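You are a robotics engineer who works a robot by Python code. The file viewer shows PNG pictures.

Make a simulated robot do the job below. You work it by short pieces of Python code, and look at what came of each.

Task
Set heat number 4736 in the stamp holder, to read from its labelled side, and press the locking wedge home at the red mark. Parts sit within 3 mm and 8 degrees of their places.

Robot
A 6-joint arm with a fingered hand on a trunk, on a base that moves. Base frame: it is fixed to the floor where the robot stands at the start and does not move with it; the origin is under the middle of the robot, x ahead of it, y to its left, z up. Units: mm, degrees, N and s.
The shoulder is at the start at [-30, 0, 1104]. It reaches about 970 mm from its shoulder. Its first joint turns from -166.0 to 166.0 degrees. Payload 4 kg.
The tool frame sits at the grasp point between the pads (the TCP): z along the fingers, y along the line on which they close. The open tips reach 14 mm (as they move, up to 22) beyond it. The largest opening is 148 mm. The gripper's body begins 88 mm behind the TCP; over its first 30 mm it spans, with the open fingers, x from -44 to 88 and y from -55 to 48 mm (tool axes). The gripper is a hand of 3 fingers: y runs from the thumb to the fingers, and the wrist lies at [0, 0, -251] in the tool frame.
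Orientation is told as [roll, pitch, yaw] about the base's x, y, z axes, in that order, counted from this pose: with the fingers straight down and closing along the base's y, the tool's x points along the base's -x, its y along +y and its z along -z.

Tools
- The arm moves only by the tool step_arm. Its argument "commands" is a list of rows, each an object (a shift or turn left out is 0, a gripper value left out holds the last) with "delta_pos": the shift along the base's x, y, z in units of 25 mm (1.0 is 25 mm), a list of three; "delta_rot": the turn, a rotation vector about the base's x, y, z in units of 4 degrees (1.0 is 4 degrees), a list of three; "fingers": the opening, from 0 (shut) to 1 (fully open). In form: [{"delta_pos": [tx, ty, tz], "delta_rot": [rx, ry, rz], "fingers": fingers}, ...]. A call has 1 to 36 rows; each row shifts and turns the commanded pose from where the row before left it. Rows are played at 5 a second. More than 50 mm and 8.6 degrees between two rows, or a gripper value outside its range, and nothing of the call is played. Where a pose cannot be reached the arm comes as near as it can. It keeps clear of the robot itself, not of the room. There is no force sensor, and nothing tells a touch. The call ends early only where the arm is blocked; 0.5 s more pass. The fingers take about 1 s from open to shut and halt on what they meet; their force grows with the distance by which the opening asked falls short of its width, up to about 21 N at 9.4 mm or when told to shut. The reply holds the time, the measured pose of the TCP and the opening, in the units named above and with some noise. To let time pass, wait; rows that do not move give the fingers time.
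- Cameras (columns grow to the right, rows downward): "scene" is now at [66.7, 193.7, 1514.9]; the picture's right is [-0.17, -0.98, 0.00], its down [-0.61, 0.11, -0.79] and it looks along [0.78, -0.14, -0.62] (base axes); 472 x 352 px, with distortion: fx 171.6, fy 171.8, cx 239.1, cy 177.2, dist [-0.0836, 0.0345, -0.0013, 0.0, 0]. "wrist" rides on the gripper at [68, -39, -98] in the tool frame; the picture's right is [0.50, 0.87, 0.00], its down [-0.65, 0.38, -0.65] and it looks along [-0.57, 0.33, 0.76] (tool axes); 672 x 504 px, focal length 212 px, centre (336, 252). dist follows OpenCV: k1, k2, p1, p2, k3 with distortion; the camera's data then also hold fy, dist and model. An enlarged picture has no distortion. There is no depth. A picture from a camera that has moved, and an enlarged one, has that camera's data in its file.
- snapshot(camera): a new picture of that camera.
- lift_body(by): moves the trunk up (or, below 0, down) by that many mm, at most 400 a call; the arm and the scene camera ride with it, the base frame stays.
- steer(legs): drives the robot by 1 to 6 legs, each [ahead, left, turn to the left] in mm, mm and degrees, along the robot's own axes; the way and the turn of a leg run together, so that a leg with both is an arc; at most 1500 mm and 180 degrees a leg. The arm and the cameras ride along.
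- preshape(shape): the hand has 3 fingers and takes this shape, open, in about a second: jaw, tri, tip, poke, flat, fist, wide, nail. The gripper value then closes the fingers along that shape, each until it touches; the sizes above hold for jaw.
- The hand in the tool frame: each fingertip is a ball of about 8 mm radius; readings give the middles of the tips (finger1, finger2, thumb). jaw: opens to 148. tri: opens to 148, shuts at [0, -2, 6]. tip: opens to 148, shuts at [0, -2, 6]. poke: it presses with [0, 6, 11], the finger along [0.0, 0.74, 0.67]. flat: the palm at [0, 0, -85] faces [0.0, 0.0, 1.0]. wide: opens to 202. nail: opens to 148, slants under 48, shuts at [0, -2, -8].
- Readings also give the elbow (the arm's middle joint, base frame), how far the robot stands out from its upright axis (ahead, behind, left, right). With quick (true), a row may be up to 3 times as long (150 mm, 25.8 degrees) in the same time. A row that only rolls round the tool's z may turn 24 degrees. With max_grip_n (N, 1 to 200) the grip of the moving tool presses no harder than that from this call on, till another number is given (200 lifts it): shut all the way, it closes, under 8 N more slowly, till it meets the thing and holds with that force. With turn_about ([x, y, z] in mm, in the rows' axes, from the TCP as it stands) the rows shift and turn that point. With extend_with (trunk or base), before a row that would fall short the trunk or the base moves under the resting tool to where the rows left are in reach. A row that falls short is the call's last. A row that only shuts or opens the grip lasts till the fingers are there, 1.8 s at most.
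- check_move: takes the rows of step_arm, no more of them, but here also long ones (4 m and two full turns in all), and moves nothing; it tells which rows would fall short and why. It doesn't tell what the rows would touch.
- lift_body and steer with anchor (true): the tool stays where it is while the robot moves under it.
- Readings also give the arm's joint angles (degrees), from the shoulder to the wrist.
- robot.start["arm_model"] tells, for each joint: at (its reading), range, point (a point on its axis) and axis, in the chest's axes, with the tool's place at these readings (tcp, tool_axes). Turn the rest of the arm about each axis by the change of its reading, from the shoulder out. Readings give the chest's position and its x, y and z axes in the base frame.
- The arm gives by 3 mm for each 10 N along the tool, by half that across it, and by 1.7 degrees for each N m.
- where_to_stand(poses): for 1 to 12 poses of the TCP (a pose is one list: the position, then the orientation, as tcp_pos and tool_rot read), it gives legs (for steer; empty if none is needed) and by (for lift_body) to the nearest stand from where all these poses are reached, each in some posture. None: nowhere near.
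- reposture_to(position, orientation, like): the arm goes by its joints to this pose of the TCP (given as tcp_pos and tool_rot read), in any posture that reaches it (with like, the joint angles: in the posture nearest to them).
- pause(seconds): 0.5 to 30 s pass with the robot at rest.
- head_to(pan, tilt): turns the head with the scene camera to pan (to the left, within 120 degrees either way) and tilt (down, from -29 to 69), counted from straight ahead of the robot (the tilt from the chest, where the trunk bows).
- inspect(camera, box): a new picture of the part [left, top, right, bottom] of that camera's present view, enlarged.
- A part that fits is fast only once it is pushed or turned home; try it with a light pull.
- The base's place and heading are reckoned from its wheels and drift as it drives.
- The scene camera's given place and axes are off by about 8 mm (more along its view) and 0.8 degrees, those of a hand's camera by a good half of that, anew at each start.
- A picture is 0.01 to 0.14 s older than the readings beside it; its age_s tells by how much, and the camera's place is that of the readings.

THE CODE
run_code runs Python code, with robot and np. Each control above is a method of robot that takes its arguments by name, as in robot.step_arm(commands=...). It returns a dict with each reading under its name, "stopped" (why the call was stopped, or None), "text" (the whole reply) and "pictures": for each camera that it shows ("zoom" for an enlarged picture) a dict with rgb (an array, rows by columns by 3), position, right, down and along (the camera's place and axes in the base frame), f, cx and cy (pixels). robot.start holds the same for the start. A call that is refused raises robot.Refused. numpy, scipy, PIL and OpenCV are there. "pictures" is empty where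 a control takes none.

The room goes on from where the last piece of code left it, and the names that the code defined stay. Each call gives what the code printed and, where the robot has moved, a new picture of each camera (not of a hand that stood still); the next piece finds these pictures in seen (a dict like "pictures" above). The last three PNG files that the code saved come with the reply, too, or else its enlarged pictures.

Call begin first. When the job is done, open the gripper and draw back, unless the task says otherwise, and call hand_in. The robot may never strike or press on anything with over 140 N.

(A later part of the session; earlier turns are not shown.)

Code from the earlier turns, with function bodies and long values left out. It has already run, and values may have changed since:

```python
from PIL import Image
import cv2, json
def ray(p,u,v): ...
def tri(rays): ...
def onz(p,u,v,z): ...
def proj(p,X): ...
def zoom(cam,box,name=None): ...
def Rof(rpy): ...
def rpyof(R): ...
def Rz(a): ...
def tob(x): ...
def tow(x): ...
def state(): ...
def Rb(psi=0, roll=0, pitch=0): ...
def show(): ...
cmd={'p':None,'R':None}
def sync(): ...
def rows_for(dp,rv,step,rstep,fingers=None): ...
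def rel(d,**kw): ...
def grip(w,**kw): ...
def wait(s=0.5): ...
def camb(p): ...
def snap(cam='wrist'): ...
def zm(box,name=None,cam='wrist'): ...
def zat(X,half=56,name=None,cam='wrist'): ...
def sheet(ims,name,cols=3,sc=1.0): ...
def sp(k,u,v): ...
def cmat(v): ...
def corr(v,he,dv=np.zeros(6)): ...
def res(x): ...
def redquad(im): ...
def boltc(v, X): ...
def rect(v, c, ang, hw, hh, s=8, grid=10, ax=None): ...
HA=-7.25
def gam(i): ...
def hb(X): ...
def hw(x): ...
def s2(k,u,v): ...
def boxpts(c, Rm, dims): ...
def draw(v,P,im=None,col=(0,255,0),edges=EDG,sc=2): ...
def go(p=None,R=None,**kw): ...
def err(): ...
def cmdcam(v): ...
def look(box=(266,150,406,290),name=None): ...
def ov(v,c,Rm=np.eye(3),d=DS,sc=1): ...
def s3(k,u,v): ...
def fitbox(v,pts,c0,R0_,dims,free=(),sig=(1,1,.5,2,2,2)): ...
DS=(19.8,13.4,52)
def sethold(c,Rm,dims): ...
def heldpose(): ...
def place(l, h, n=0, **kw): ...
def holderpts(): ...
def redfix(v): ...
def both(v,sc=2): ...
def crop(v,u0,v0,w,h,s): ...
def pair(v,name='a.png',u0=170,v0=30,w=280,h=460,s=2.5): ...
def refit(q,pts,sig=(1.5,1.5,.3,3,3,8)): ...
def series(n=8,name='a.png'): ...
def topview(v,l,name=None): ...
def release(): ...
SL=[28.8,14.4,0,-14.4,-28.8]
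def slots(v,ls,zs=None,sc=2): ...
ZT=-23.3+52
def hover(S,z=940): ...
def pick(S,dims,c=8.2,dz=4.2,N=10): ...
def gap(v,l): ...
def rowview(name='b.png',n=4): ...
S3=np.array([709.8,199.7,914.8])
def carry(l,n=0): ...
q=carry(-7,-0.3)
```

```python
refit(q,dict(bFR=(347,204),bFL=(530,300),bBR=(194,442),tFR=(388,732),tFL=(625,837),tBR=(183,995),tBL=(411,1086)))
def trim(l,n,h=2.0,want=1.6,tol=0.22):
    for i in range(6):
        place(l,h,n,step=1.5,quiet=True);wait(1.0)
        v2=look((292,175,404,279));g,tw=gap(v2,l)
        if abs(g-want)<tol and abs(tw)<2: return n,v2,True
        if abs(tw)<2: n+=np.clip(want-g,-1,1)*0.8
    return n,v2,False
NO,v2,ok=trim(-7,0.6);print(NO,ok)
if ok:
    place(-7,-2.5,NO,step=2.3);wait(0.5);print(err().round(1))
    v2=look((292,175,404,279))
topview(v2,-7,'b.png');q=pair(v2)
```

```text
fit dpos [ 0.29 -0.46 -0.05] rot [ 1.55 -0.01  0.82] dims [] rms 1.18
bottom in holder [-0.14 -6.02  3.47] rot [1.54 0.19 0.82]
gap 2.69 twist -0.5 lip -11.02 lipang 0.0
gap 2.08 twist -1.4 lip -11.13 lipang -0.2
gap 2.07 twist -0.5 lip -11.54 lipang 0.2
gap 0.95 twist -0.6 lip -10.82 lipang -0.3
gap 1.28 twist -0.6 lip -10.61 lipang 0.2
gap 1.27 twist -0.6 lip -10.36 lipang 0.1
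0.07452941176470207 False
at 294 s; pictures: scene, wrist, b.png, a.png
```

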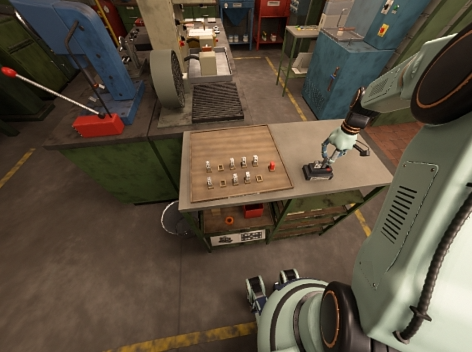

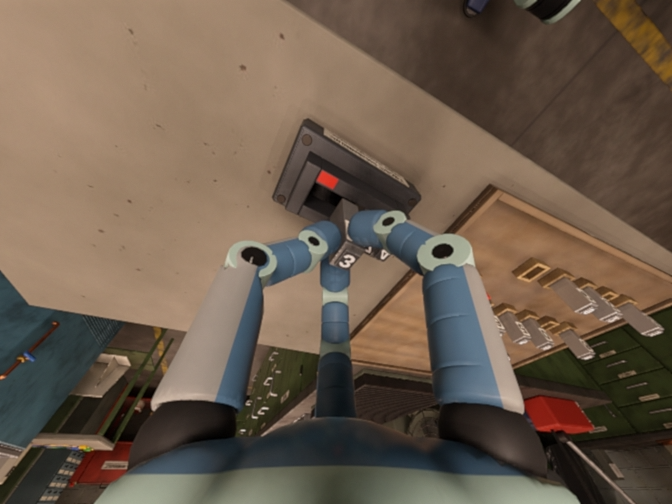

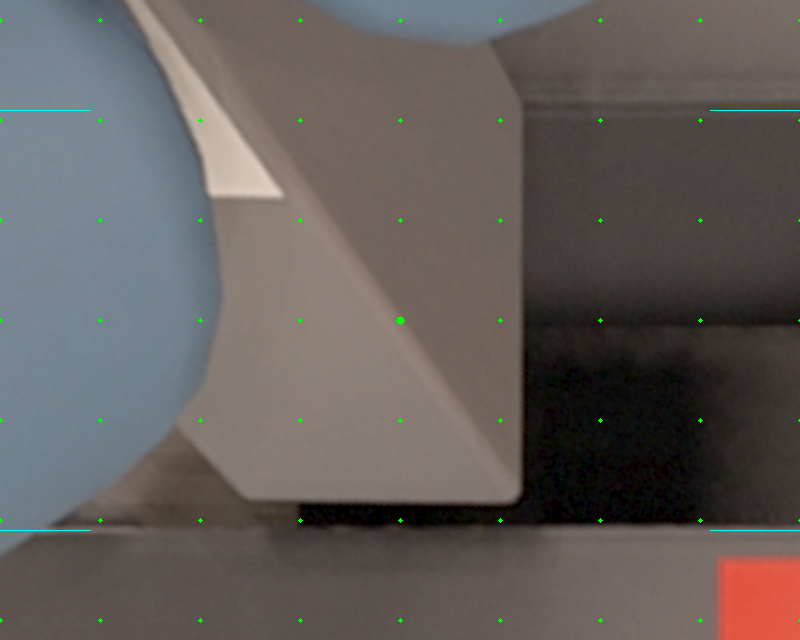

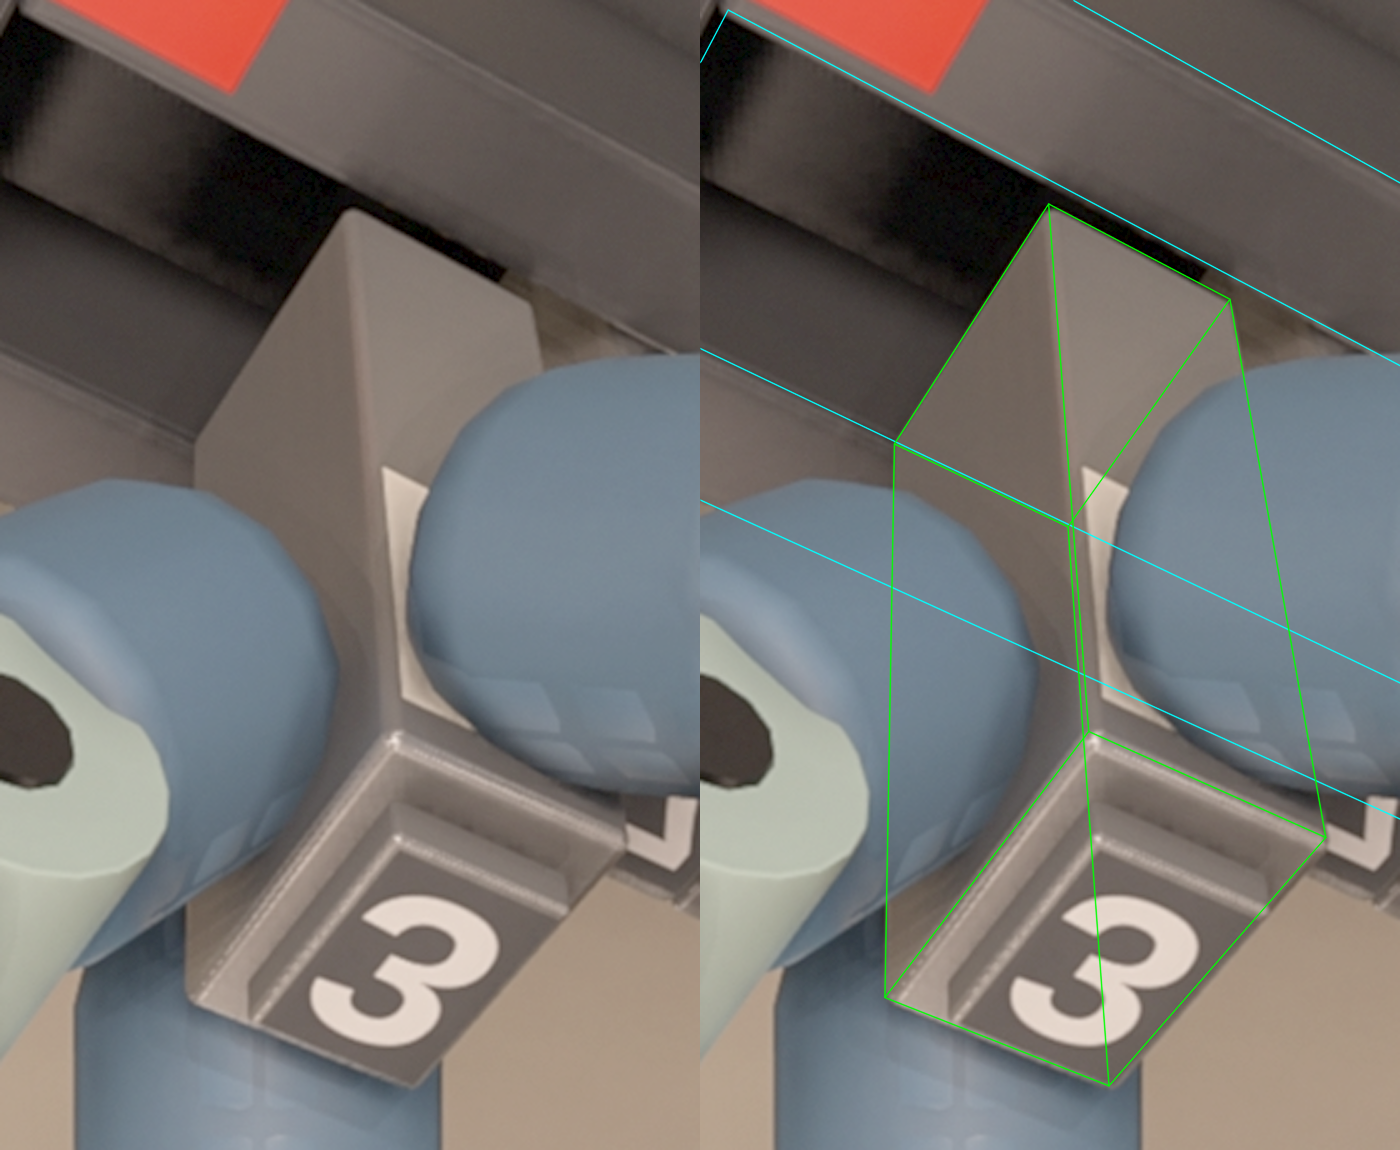

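```python
NO=-0.1
place(-7,-2.5,NO,step=2.3);wait(0.5);print(err().round(1))
v2=look((292,175,404,279))
topview(v2,-7,'b.png');q=pair(v2)
```

```text
tcp [ 615.5 -240.6  951.3] psi,roll,pitch [-7.6  1.5 -0.1] w 11.4 tips [[15.1, 7.9, 4.2], [-14.6, 7.3, 4.6], [0.1, -6.0, 4.8]] base [150.6, 77.0, 27.2] stop None
[ 0.  -1.1  0.8  0.3  0.2  0. ]
at 295 s; pictures: scene, wrist, b.png, a.png
```

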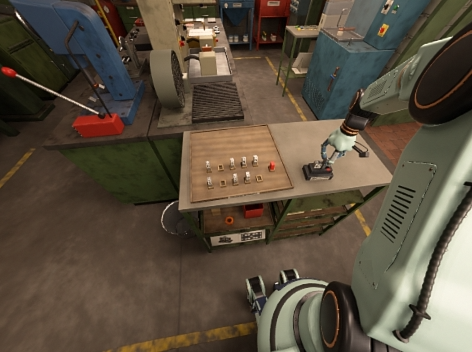

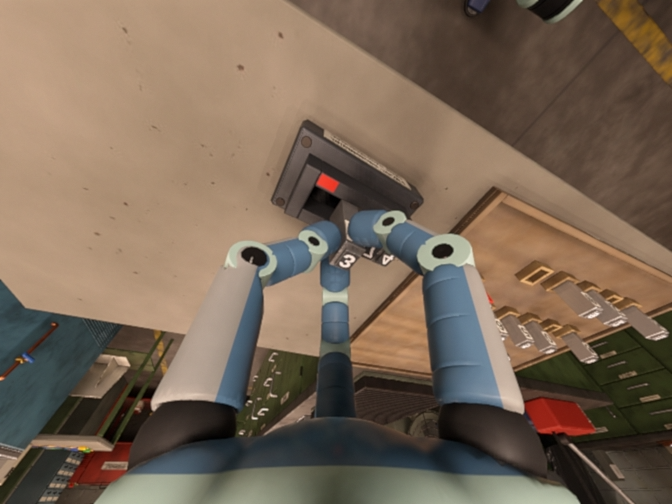

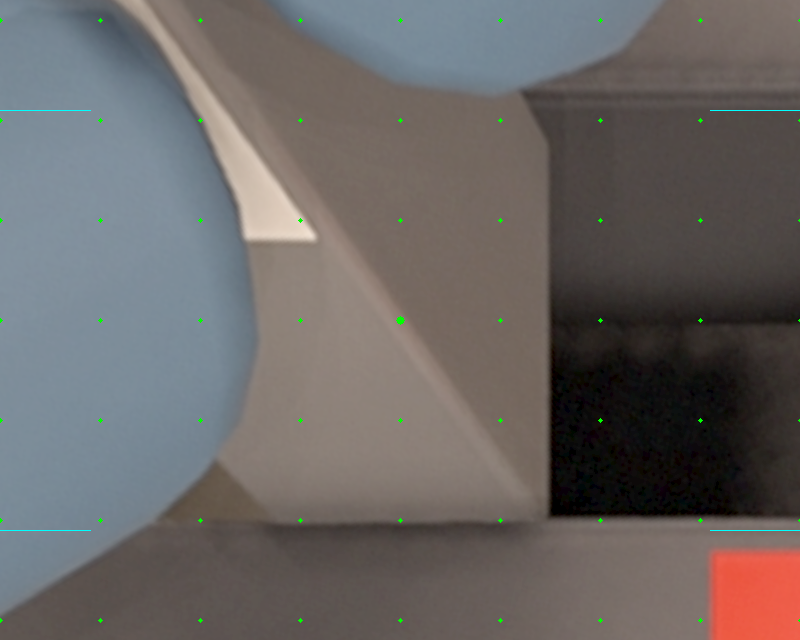

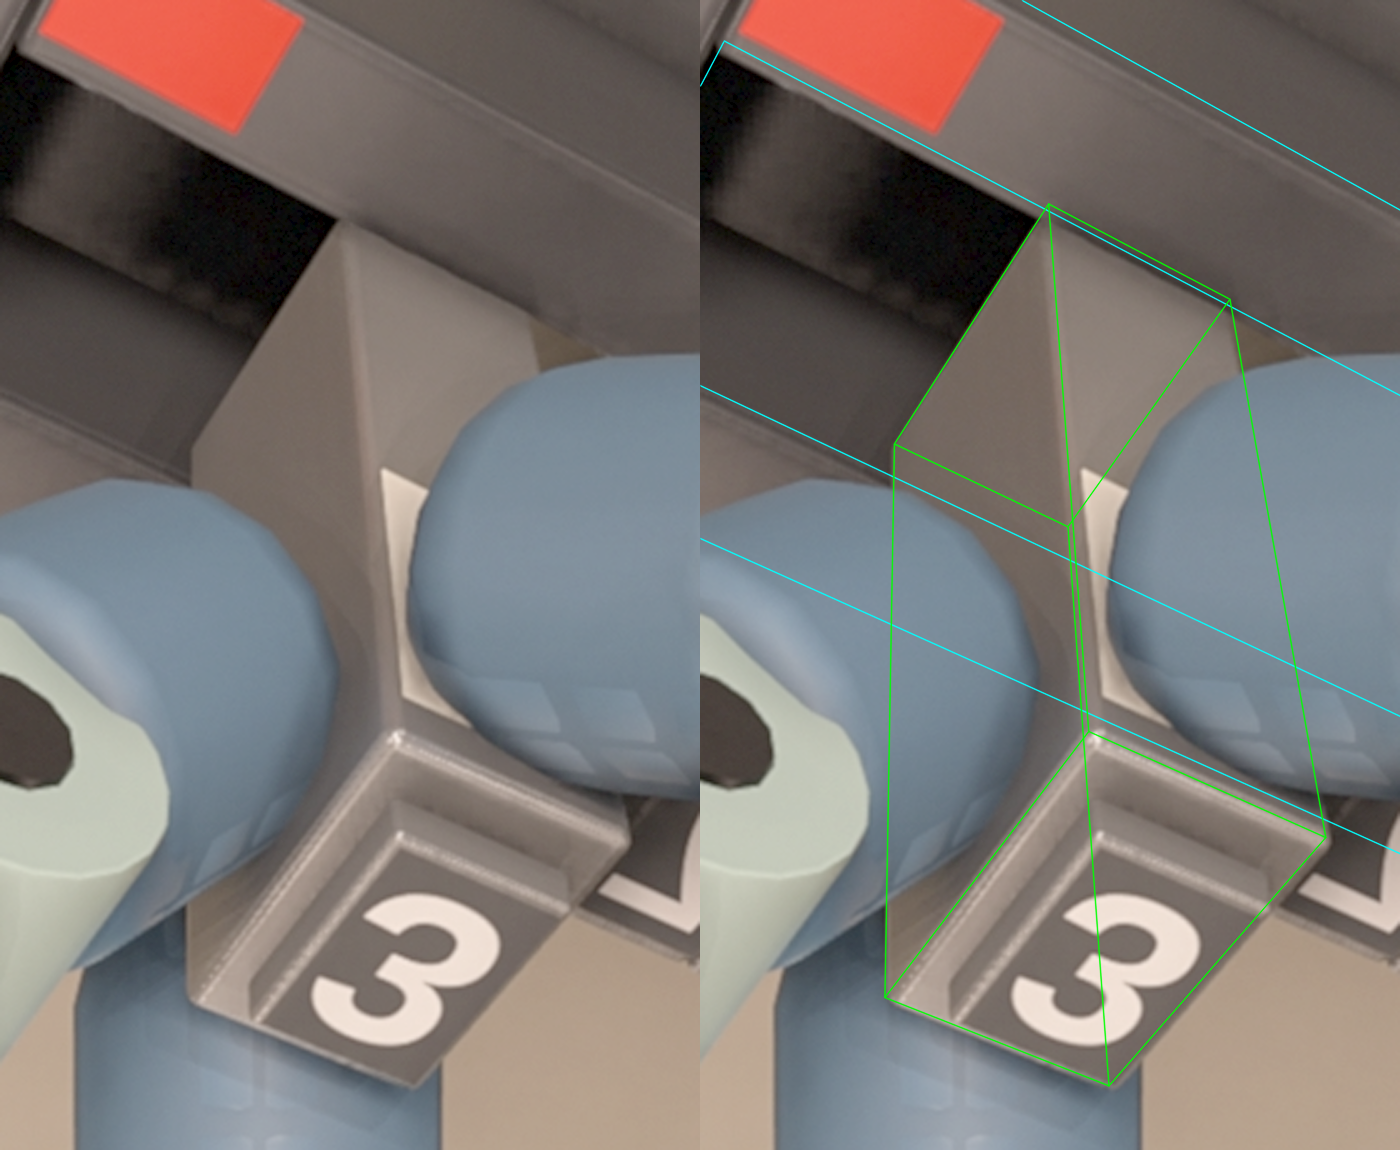

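```python
place(-6,-12,NO+0.3,step=3);print(err().round(1))
place(-3.5,-20.5,NO+0.3,step=3);print(err().round(1))
place(0.3,-21.5,NO+0.3,step=1.5);wait(0.5);print(err().round(1))
place(0.3,-24,NO+0.3,step=1.5);wait(0.5);print(err().round(1))
v=look((256,150,416,310));redfix(v)
Image.fromarray(draw(v,boxpts(*heldpose(),DS),slots(v,SL[:2]),col=(255,255,0))).save('a.png')
```

```text
tcp [ 616.4 -237.2  941.3] psi,roll,pitch [-7.6  1.5 -0.1] w 11.4 tips [[15.1, 7.9, 4.2], [-14.6, 7.3, 4.6], [0.1, -6.0, 4.8]] base [150.6, 77.0, 27.2] stop None
[0.5 1.3 0.2 0.3 0.2 0. ]
tcp [ 616.1 -235.9  932.9] psi,roll,pitch [-7.6  1.5 -0.1] w 11.4 tips [[15.1, 7.9, 4.2], [-15.5, 8.0, 4.8], [0.1, -6.0, 4.8]] base [150.6, 77.0, 27.2] stop None
[-0.2  0.2  0.3  0.3  0.2  0. ]
tcp [ 616.8 -231.7  931.6] psi,roll,pitch [-7.6  1.5 -0.1] w 11.4 tips [[15.1, 7.9, 4.2], [-15.5, 8.0, 4.8], [0.1, -6.0, 4.8]] base [150.6, 77.0, 27.2] stop None
[ 0.1  0.5 -0.   0.3  0.2  0. ]
tcp [ 616.7 -232.1  929.5] psi,roll,pitch [-7.6  1.5 -0.1] w 11.4 tips [[15.1, 7.9, 4.2], [-15.5, 8.0, 4.8], [0.1, -6.0, 4.8]] base [150.6, 77.0, 27.2] stop None
[-0.1  0.2  0.5  0.3  0.2  0. ]
holder seen off by (n,l) [-0.3 -0.9] red size [ 8.22 12.95]
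at 300 s; pictures: scene, wrist, a.png
```

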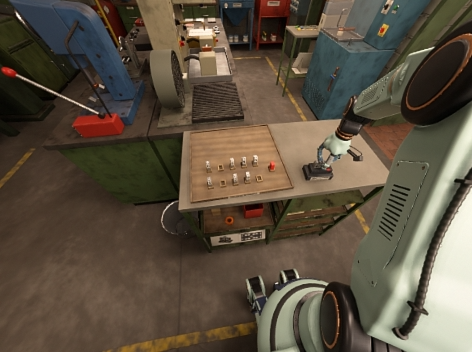

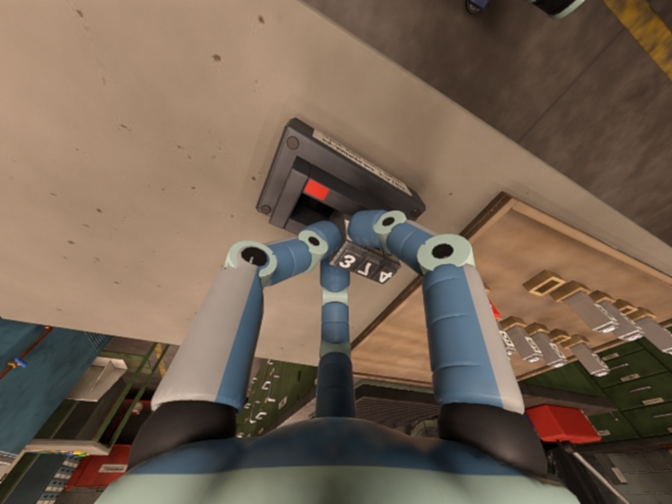

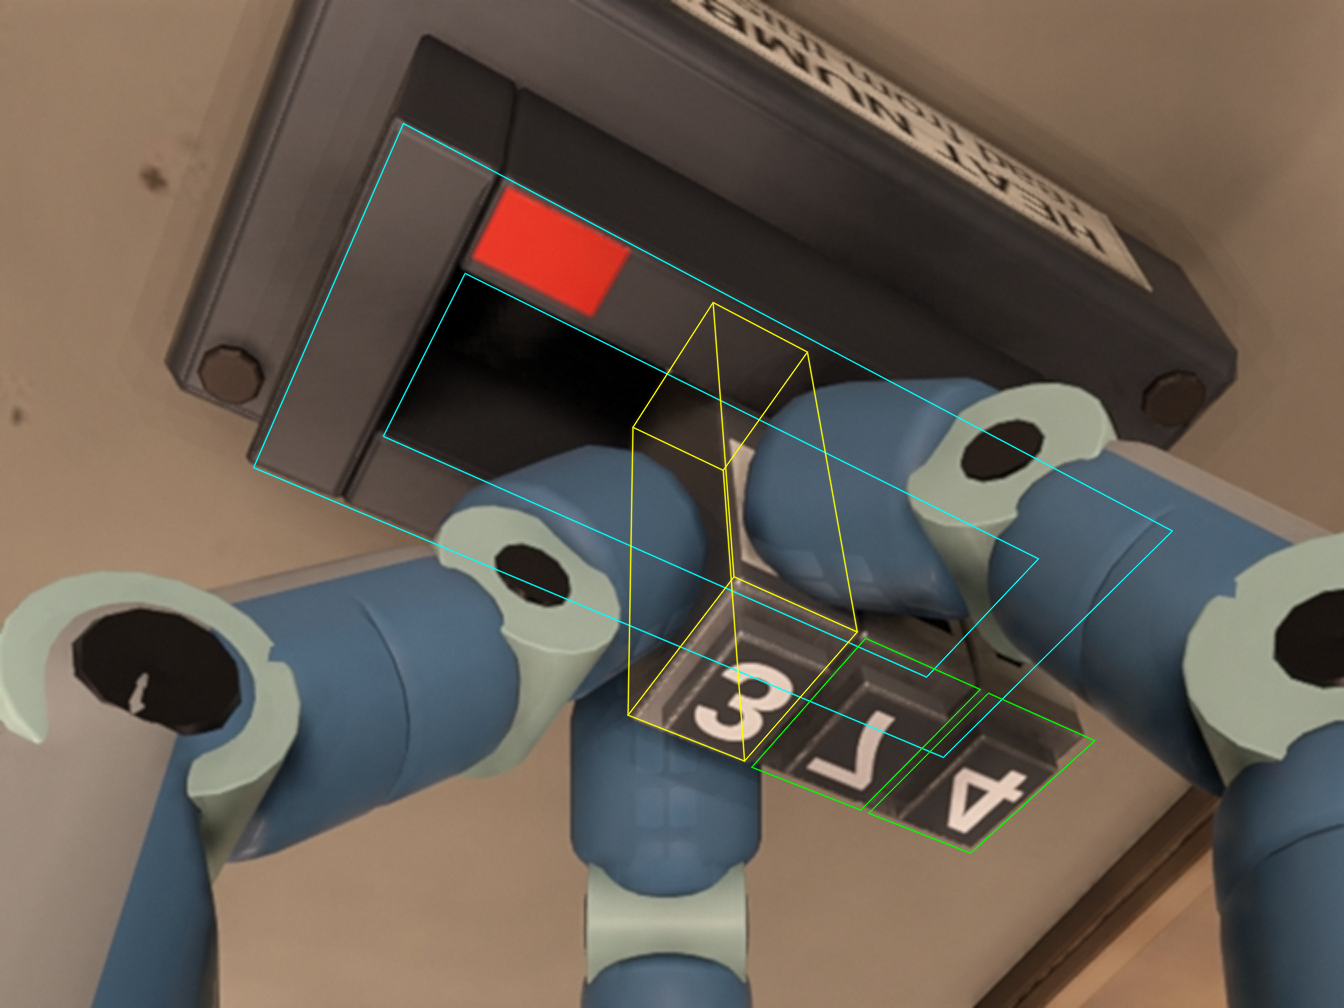

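```python
release()
rel([0,0,30],step=8);wait(0.6)
rowview('b.png',3)
S6=np.array([711.0,43.0,914.4])
v=hover(S6)
```

```text
tcp [ 616.7 -232.1  929.6] psi,roll,pitch [-7.6  1.5 -0.1] w 38.4 tips [[23.4, 13.9, 6.6], [-24.9, 14.1, 6.1], [0.2, -28.3, 6.0]] base [150.6, 77.0, 27.2] stop None
tcp [ 616.  -231.   960.3] psi,roll,pitch [-7.6  1.5 -0.2] w 38.4 tips [[23.4, 13.9, 6.6], [-24.9, 14.1, 6.1], [0.2, -28.3, 6.0]] base [150.6, 77.0, 27.2] stop None
holder seen off by (n,l) [ 0.73 -1.21] red size [ 8.16 13.01]
tcp [712.2  34.8 941.3] psi,roll,pitch [-0.2  0.3  0.3] w 38.4 tips [[23.4, 13.9, 6.6], [-24.9, 14.1, 6.1], [0.2, -28.3, 6.0]] base [150.6, 77.0, 27.2] stop None
at 310 s; pictures: scene, wrist, b.png, a.png
```

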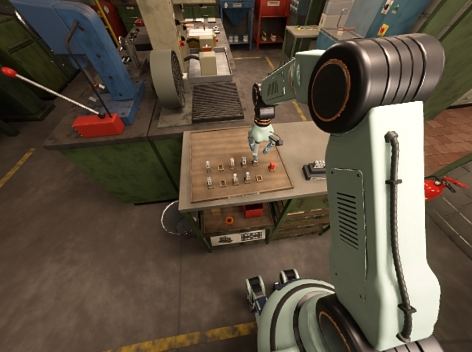

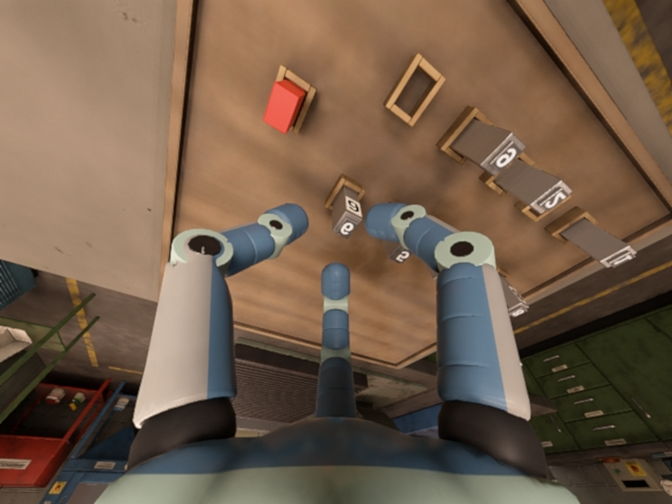

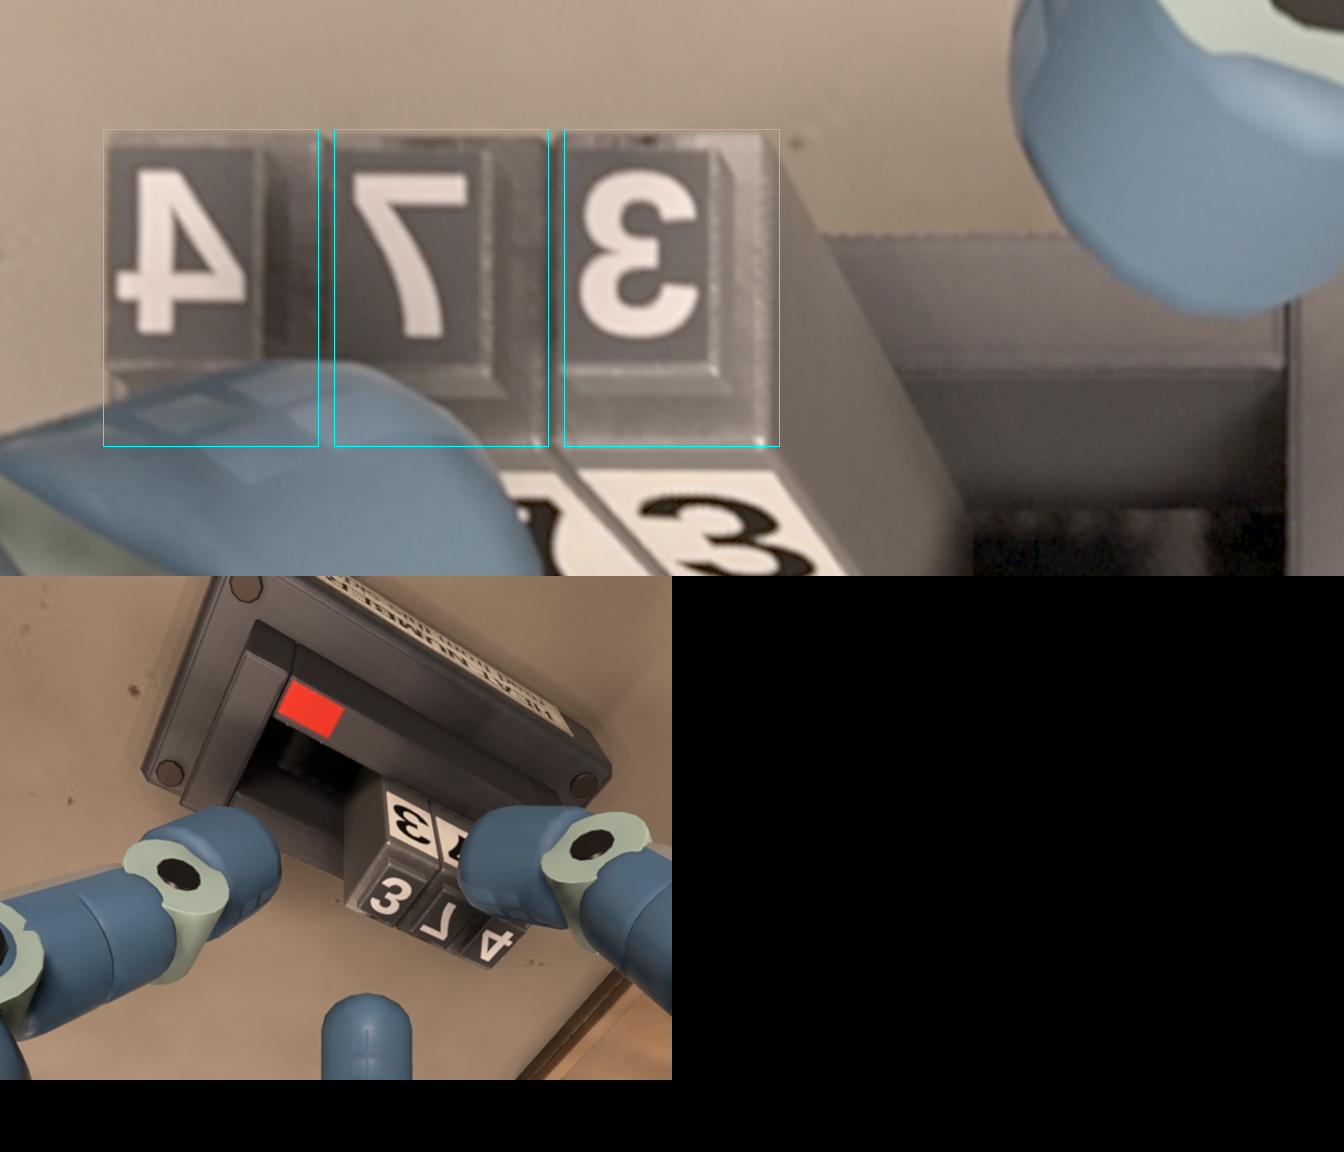

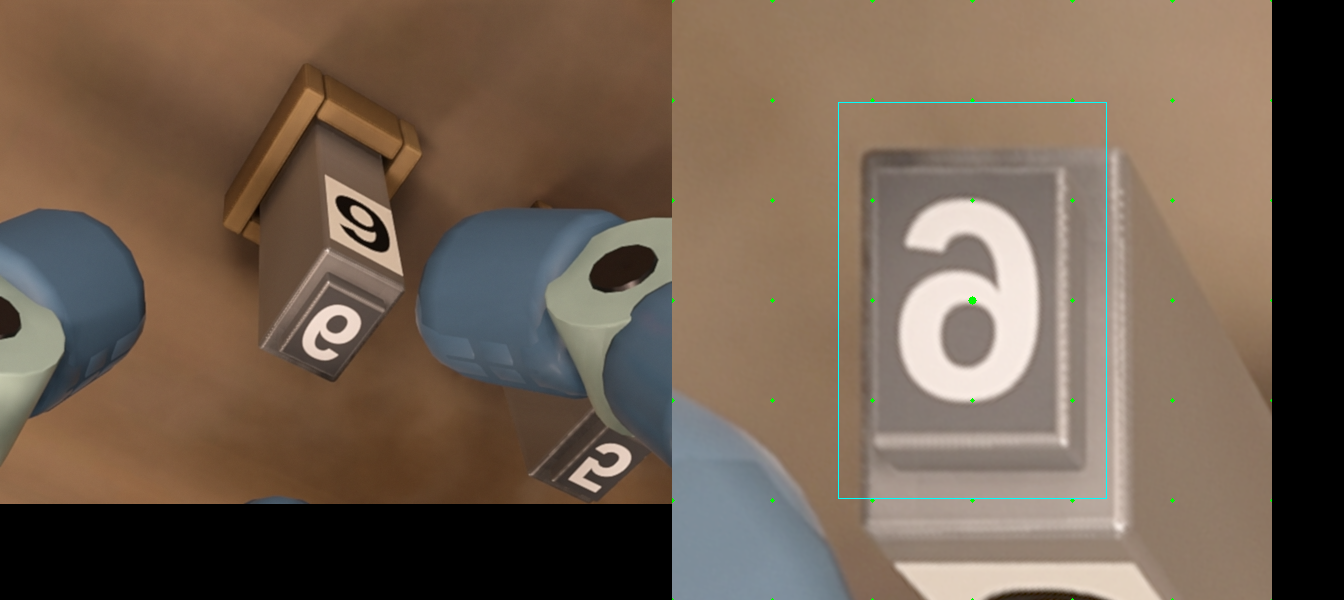

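```python
S6=np.array([709.5,42.3,913.4])
q=pick(S6,DS)
```

```text
tcp [708.7  35.3 909.8] psi,roll,pitch [-0.2  0.3  0.4] w 38.4 tips [[23.4, 13.9, 6.6], [-24.9, 14.1, 6.1], [0.2, -28.3, 6.0]] base [150.6, 77.0, 27.2] stop None
tcp [708.9  35.3 909.6] psi,roll,pitch [-0.2  0.3  0.3] w 10.8 tips [[16.2, 7.8, 5.0], [-16.7, 7.9, 5.5], [0.1, -6.1, 4.2]] base [150.6, 77.0, 27.2] stop None
tcp [708.9  35.3 909.7] psi,roll,pitch [-0.2  0.3  0.3] w 10.6 tips [[16.2, 7.8, 5.0], [-16.7, 7.9, 5.5], [0.1, -6.1, 4.2]] base [150.6, 77.0, 27.2] stop None
tcp [709.9  36.1 938.7] psi,roll,pitch [-0.2  0.2  0.3] w 10.8 tips [[14.9, 7.8, 5.0], [-15.9, 7.1, 5.2], [-0.2, -6.4, 5.1]] base [150.6, 77.0, 27.2] stop None
at 319 s; pictures: scene, wrist, b.png, a.png
```

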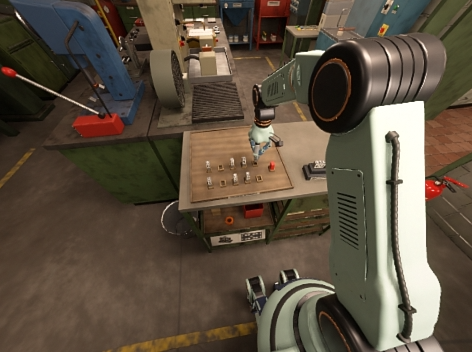

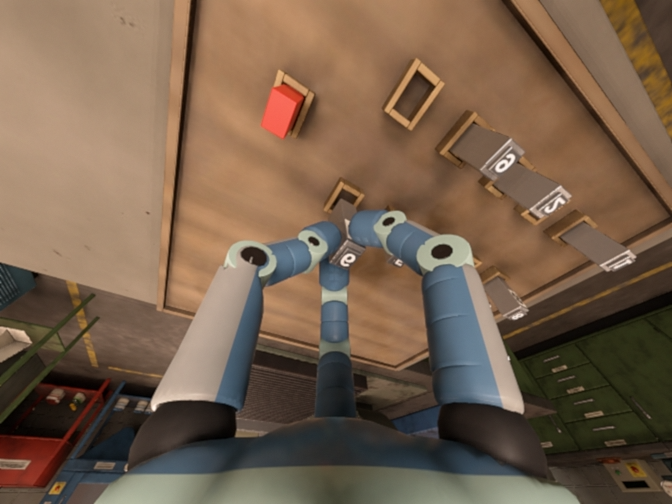

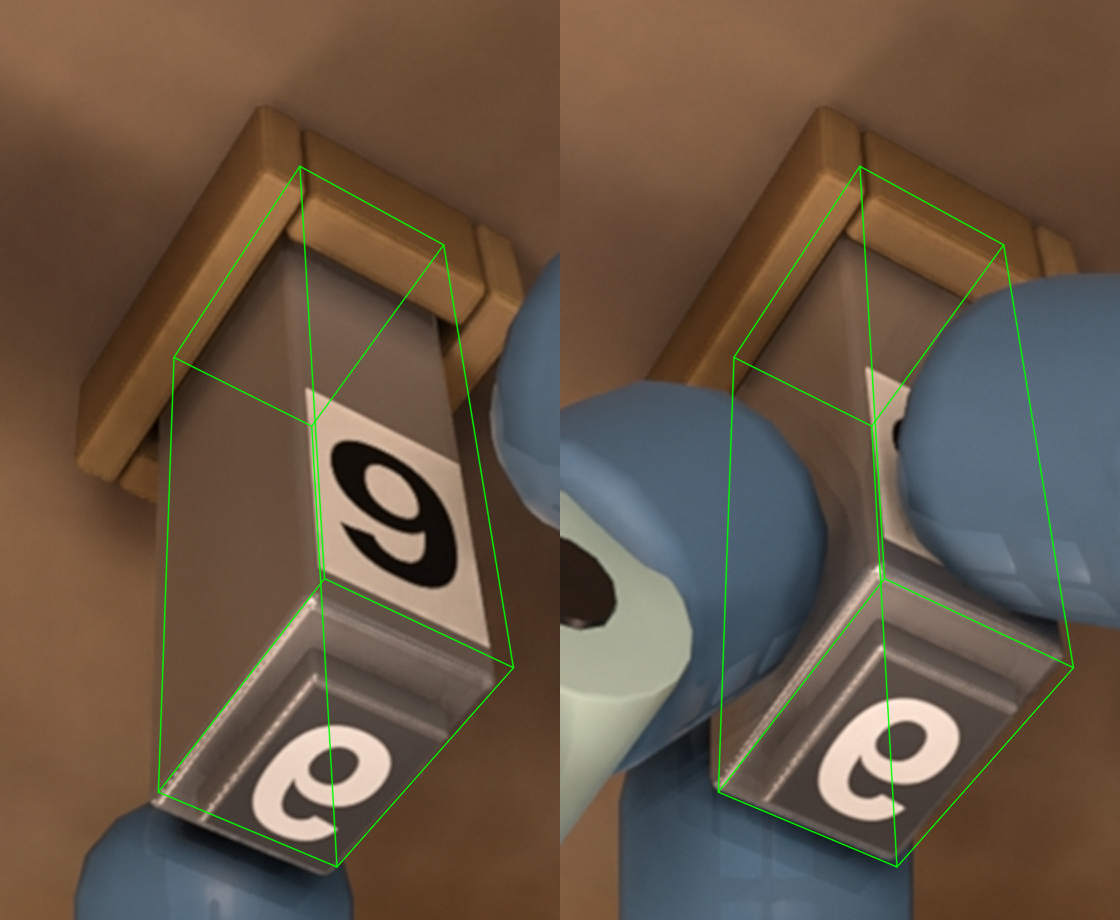

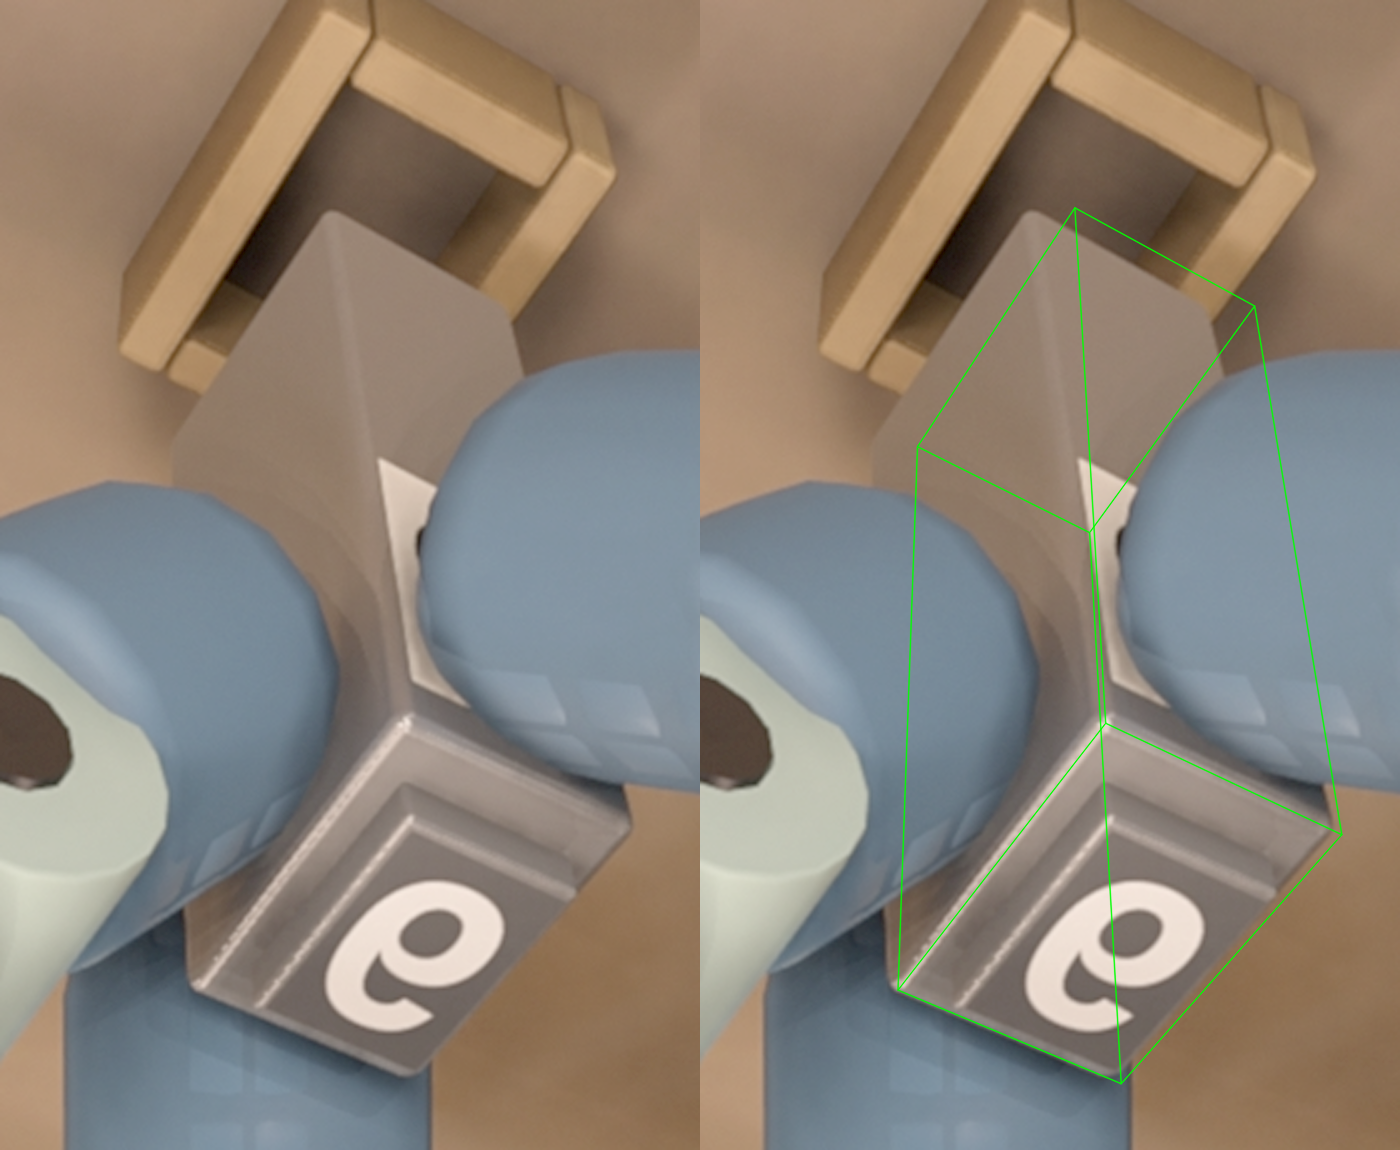

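```python
refit(q,dict(bFR=(329,207),bFL=(509,305),bBR=(172,443),tFR=(404,717),tFL=(634,826),tBR=(188,985),tBL=(413,1079)))
q=carry(-21,0)
```

```text
fit dpos [-0.02 -0.38 -0.18] rot [-2.37 -1.63 -1.29] dims [] rms 1.86
bottom in holder [ 58.64 274.42 -14.21] rot [-2.26 -1.78  5.95]
tcp [ 614.4 -252.2  957.9] psi,roll,pitch [-5.7  2.8  1.2] w 11.4 tips [[15.2, 6.4, 5.6], [-14.4, 5.6, 5.2], [-0.2, -6.4, 5.1]] base [150.6, 77.0, 27.2] stop None
tcp [ 614.4 -252.3  958.1] psi,roll,pitch [-5.7  2.8  1.2] w 11.5 tips [[15.7, 7.1, 5.2], [-14.8, 6.8, 4.7], [-0.2, -6.4, 5.1]] base [150.6, 77.0, 27.2] stop None
holder seen off by (n,l) [ 0.31 -1.74] red size [ 8.14 12.89]
gap 2.96 twist -5.6 lip -10.47 lipang -7.1
gap 2.66 twist -3.9 lip -10.44 lipang -7.3
at 330 s; pictures: scene, wrist, b.png, a.png
```

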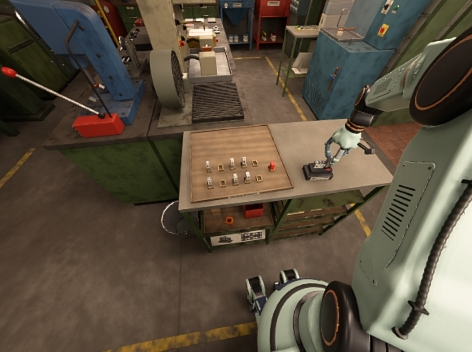

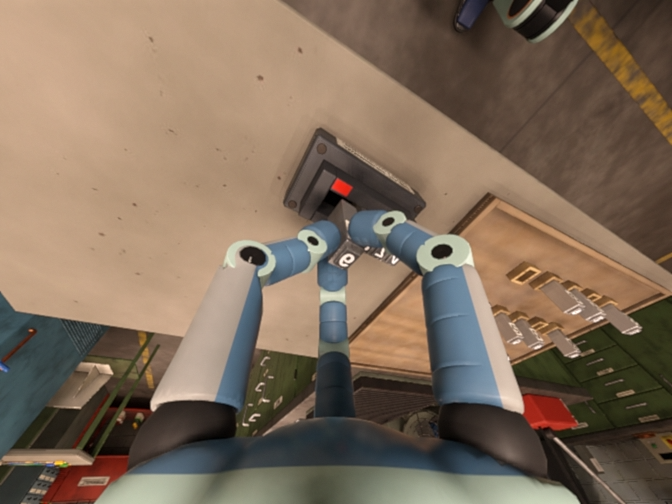

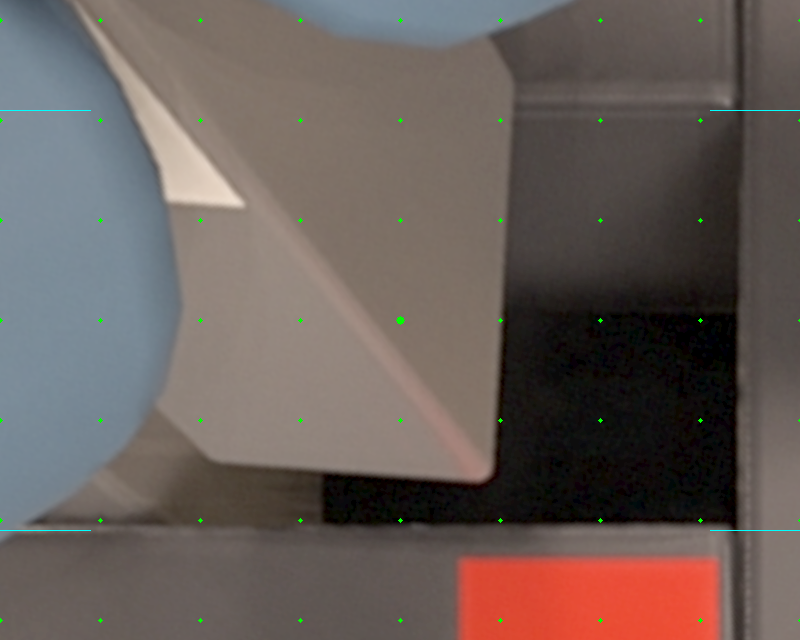

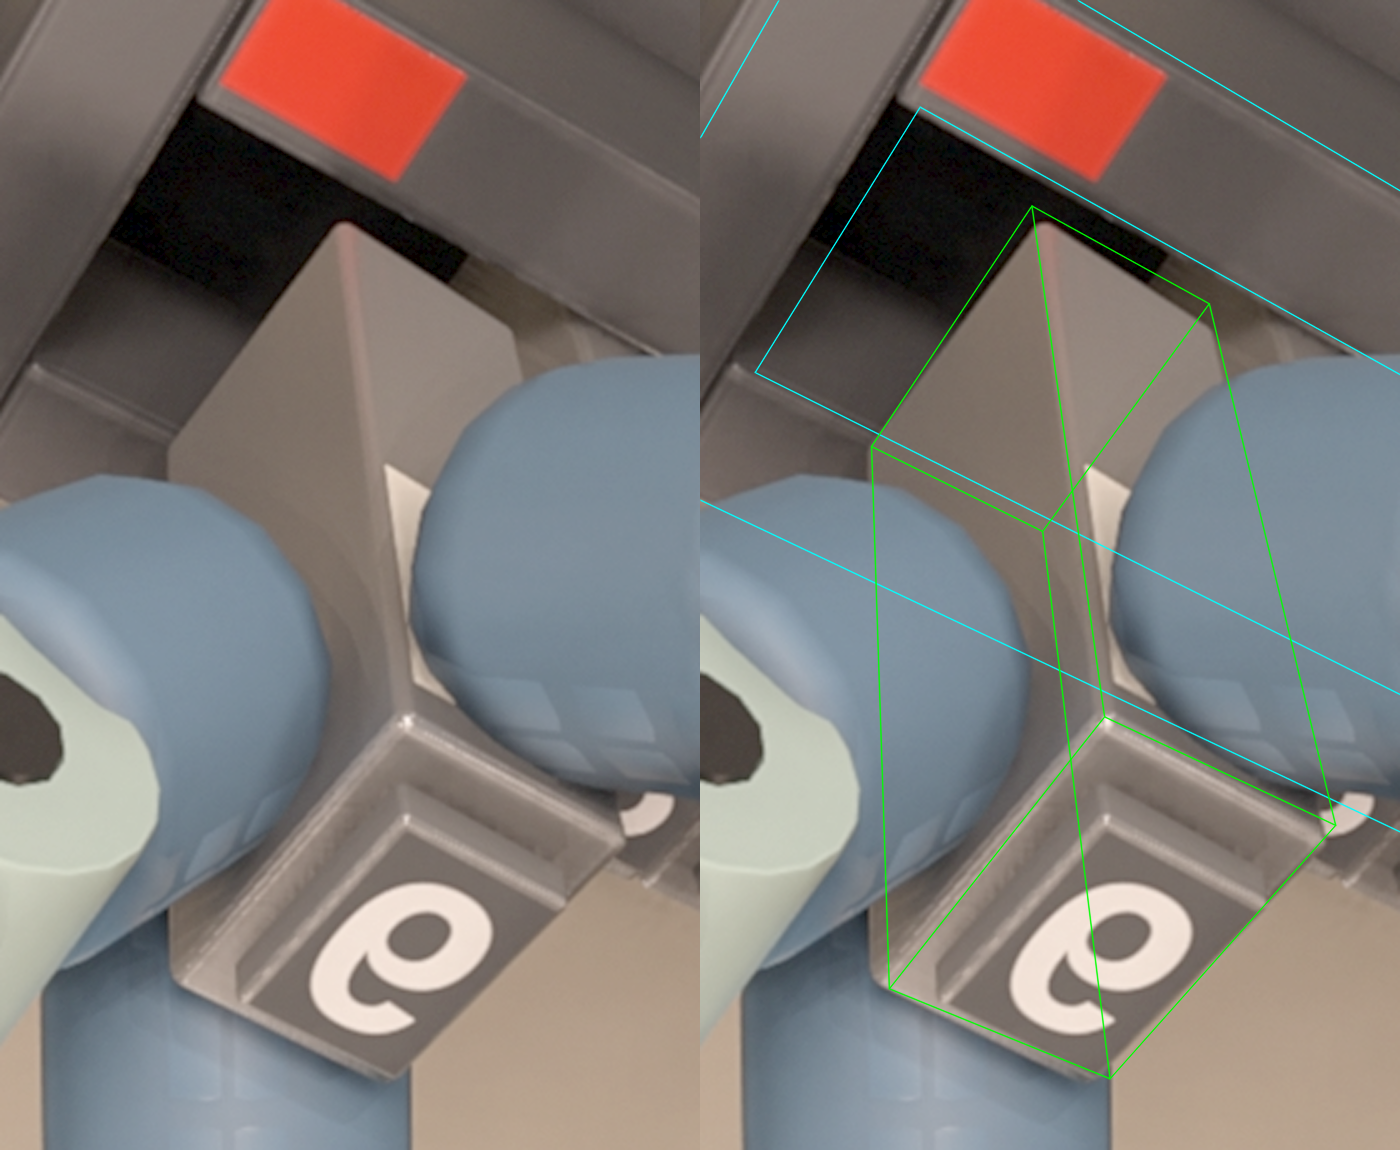

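```python
def gap(v,l,ch=2,xs=np.arange(330,480,10)):
    im=rect(v,hw([0,l,0]),HA,20,16,20,0).astype(float)[...,ch]
    e1=[];e2=[]
    for x in xs:
        p=cv2.GaussianBlur(im[:,x-4:x+5].mean(1)[:,None],(1,0),1,sigmaY=2)[:,0];d=np.gradient(p)
        a=420+np.argmin(d[420:545]);b=a+4+np.argmax(d[a+4:570]);e1.append(a);e2.append(b)
    f1=np.polyfit(xs-400,e1,1);f2=np.polyfit(xs-400,e2,1)
    g=(f2[1]-f1[1])/20;tw=-np.degrees(np.arctan(f1[0]))
    print('gap %.2f twist %.1f lip %.2f lipang %.1f'%(g,tw,16-f2[1]/20,-np.degrees(np.arctan(f2[0]))));return g,tw
HC=hw([0,-1.3,0])
for i in range(6):
    wait(0.7);v2=look((292,175,404,279));gap(v2,-20)
topview(v2,-20,'b.png');q=pair(v2)
```

```text
gap 0.94 twist 4.2 lip -10.32 lipang 0.2
gap 1.17 twist 2.6 lip -10.34 lipang 0.3
gap 1.18 twist 2.4 lip -10.34 lipang 0.0
gap 1.36 twist -2.2 lip -10.32 lipang -0.5
gap 1.39 twist -1.9 lip -10.37 lipang -0.4
gap 1.70 twist -0.6 lip -10.33 lipang 0.7
at 334 s; pictures: scene, wrist, b.png, a.png
```

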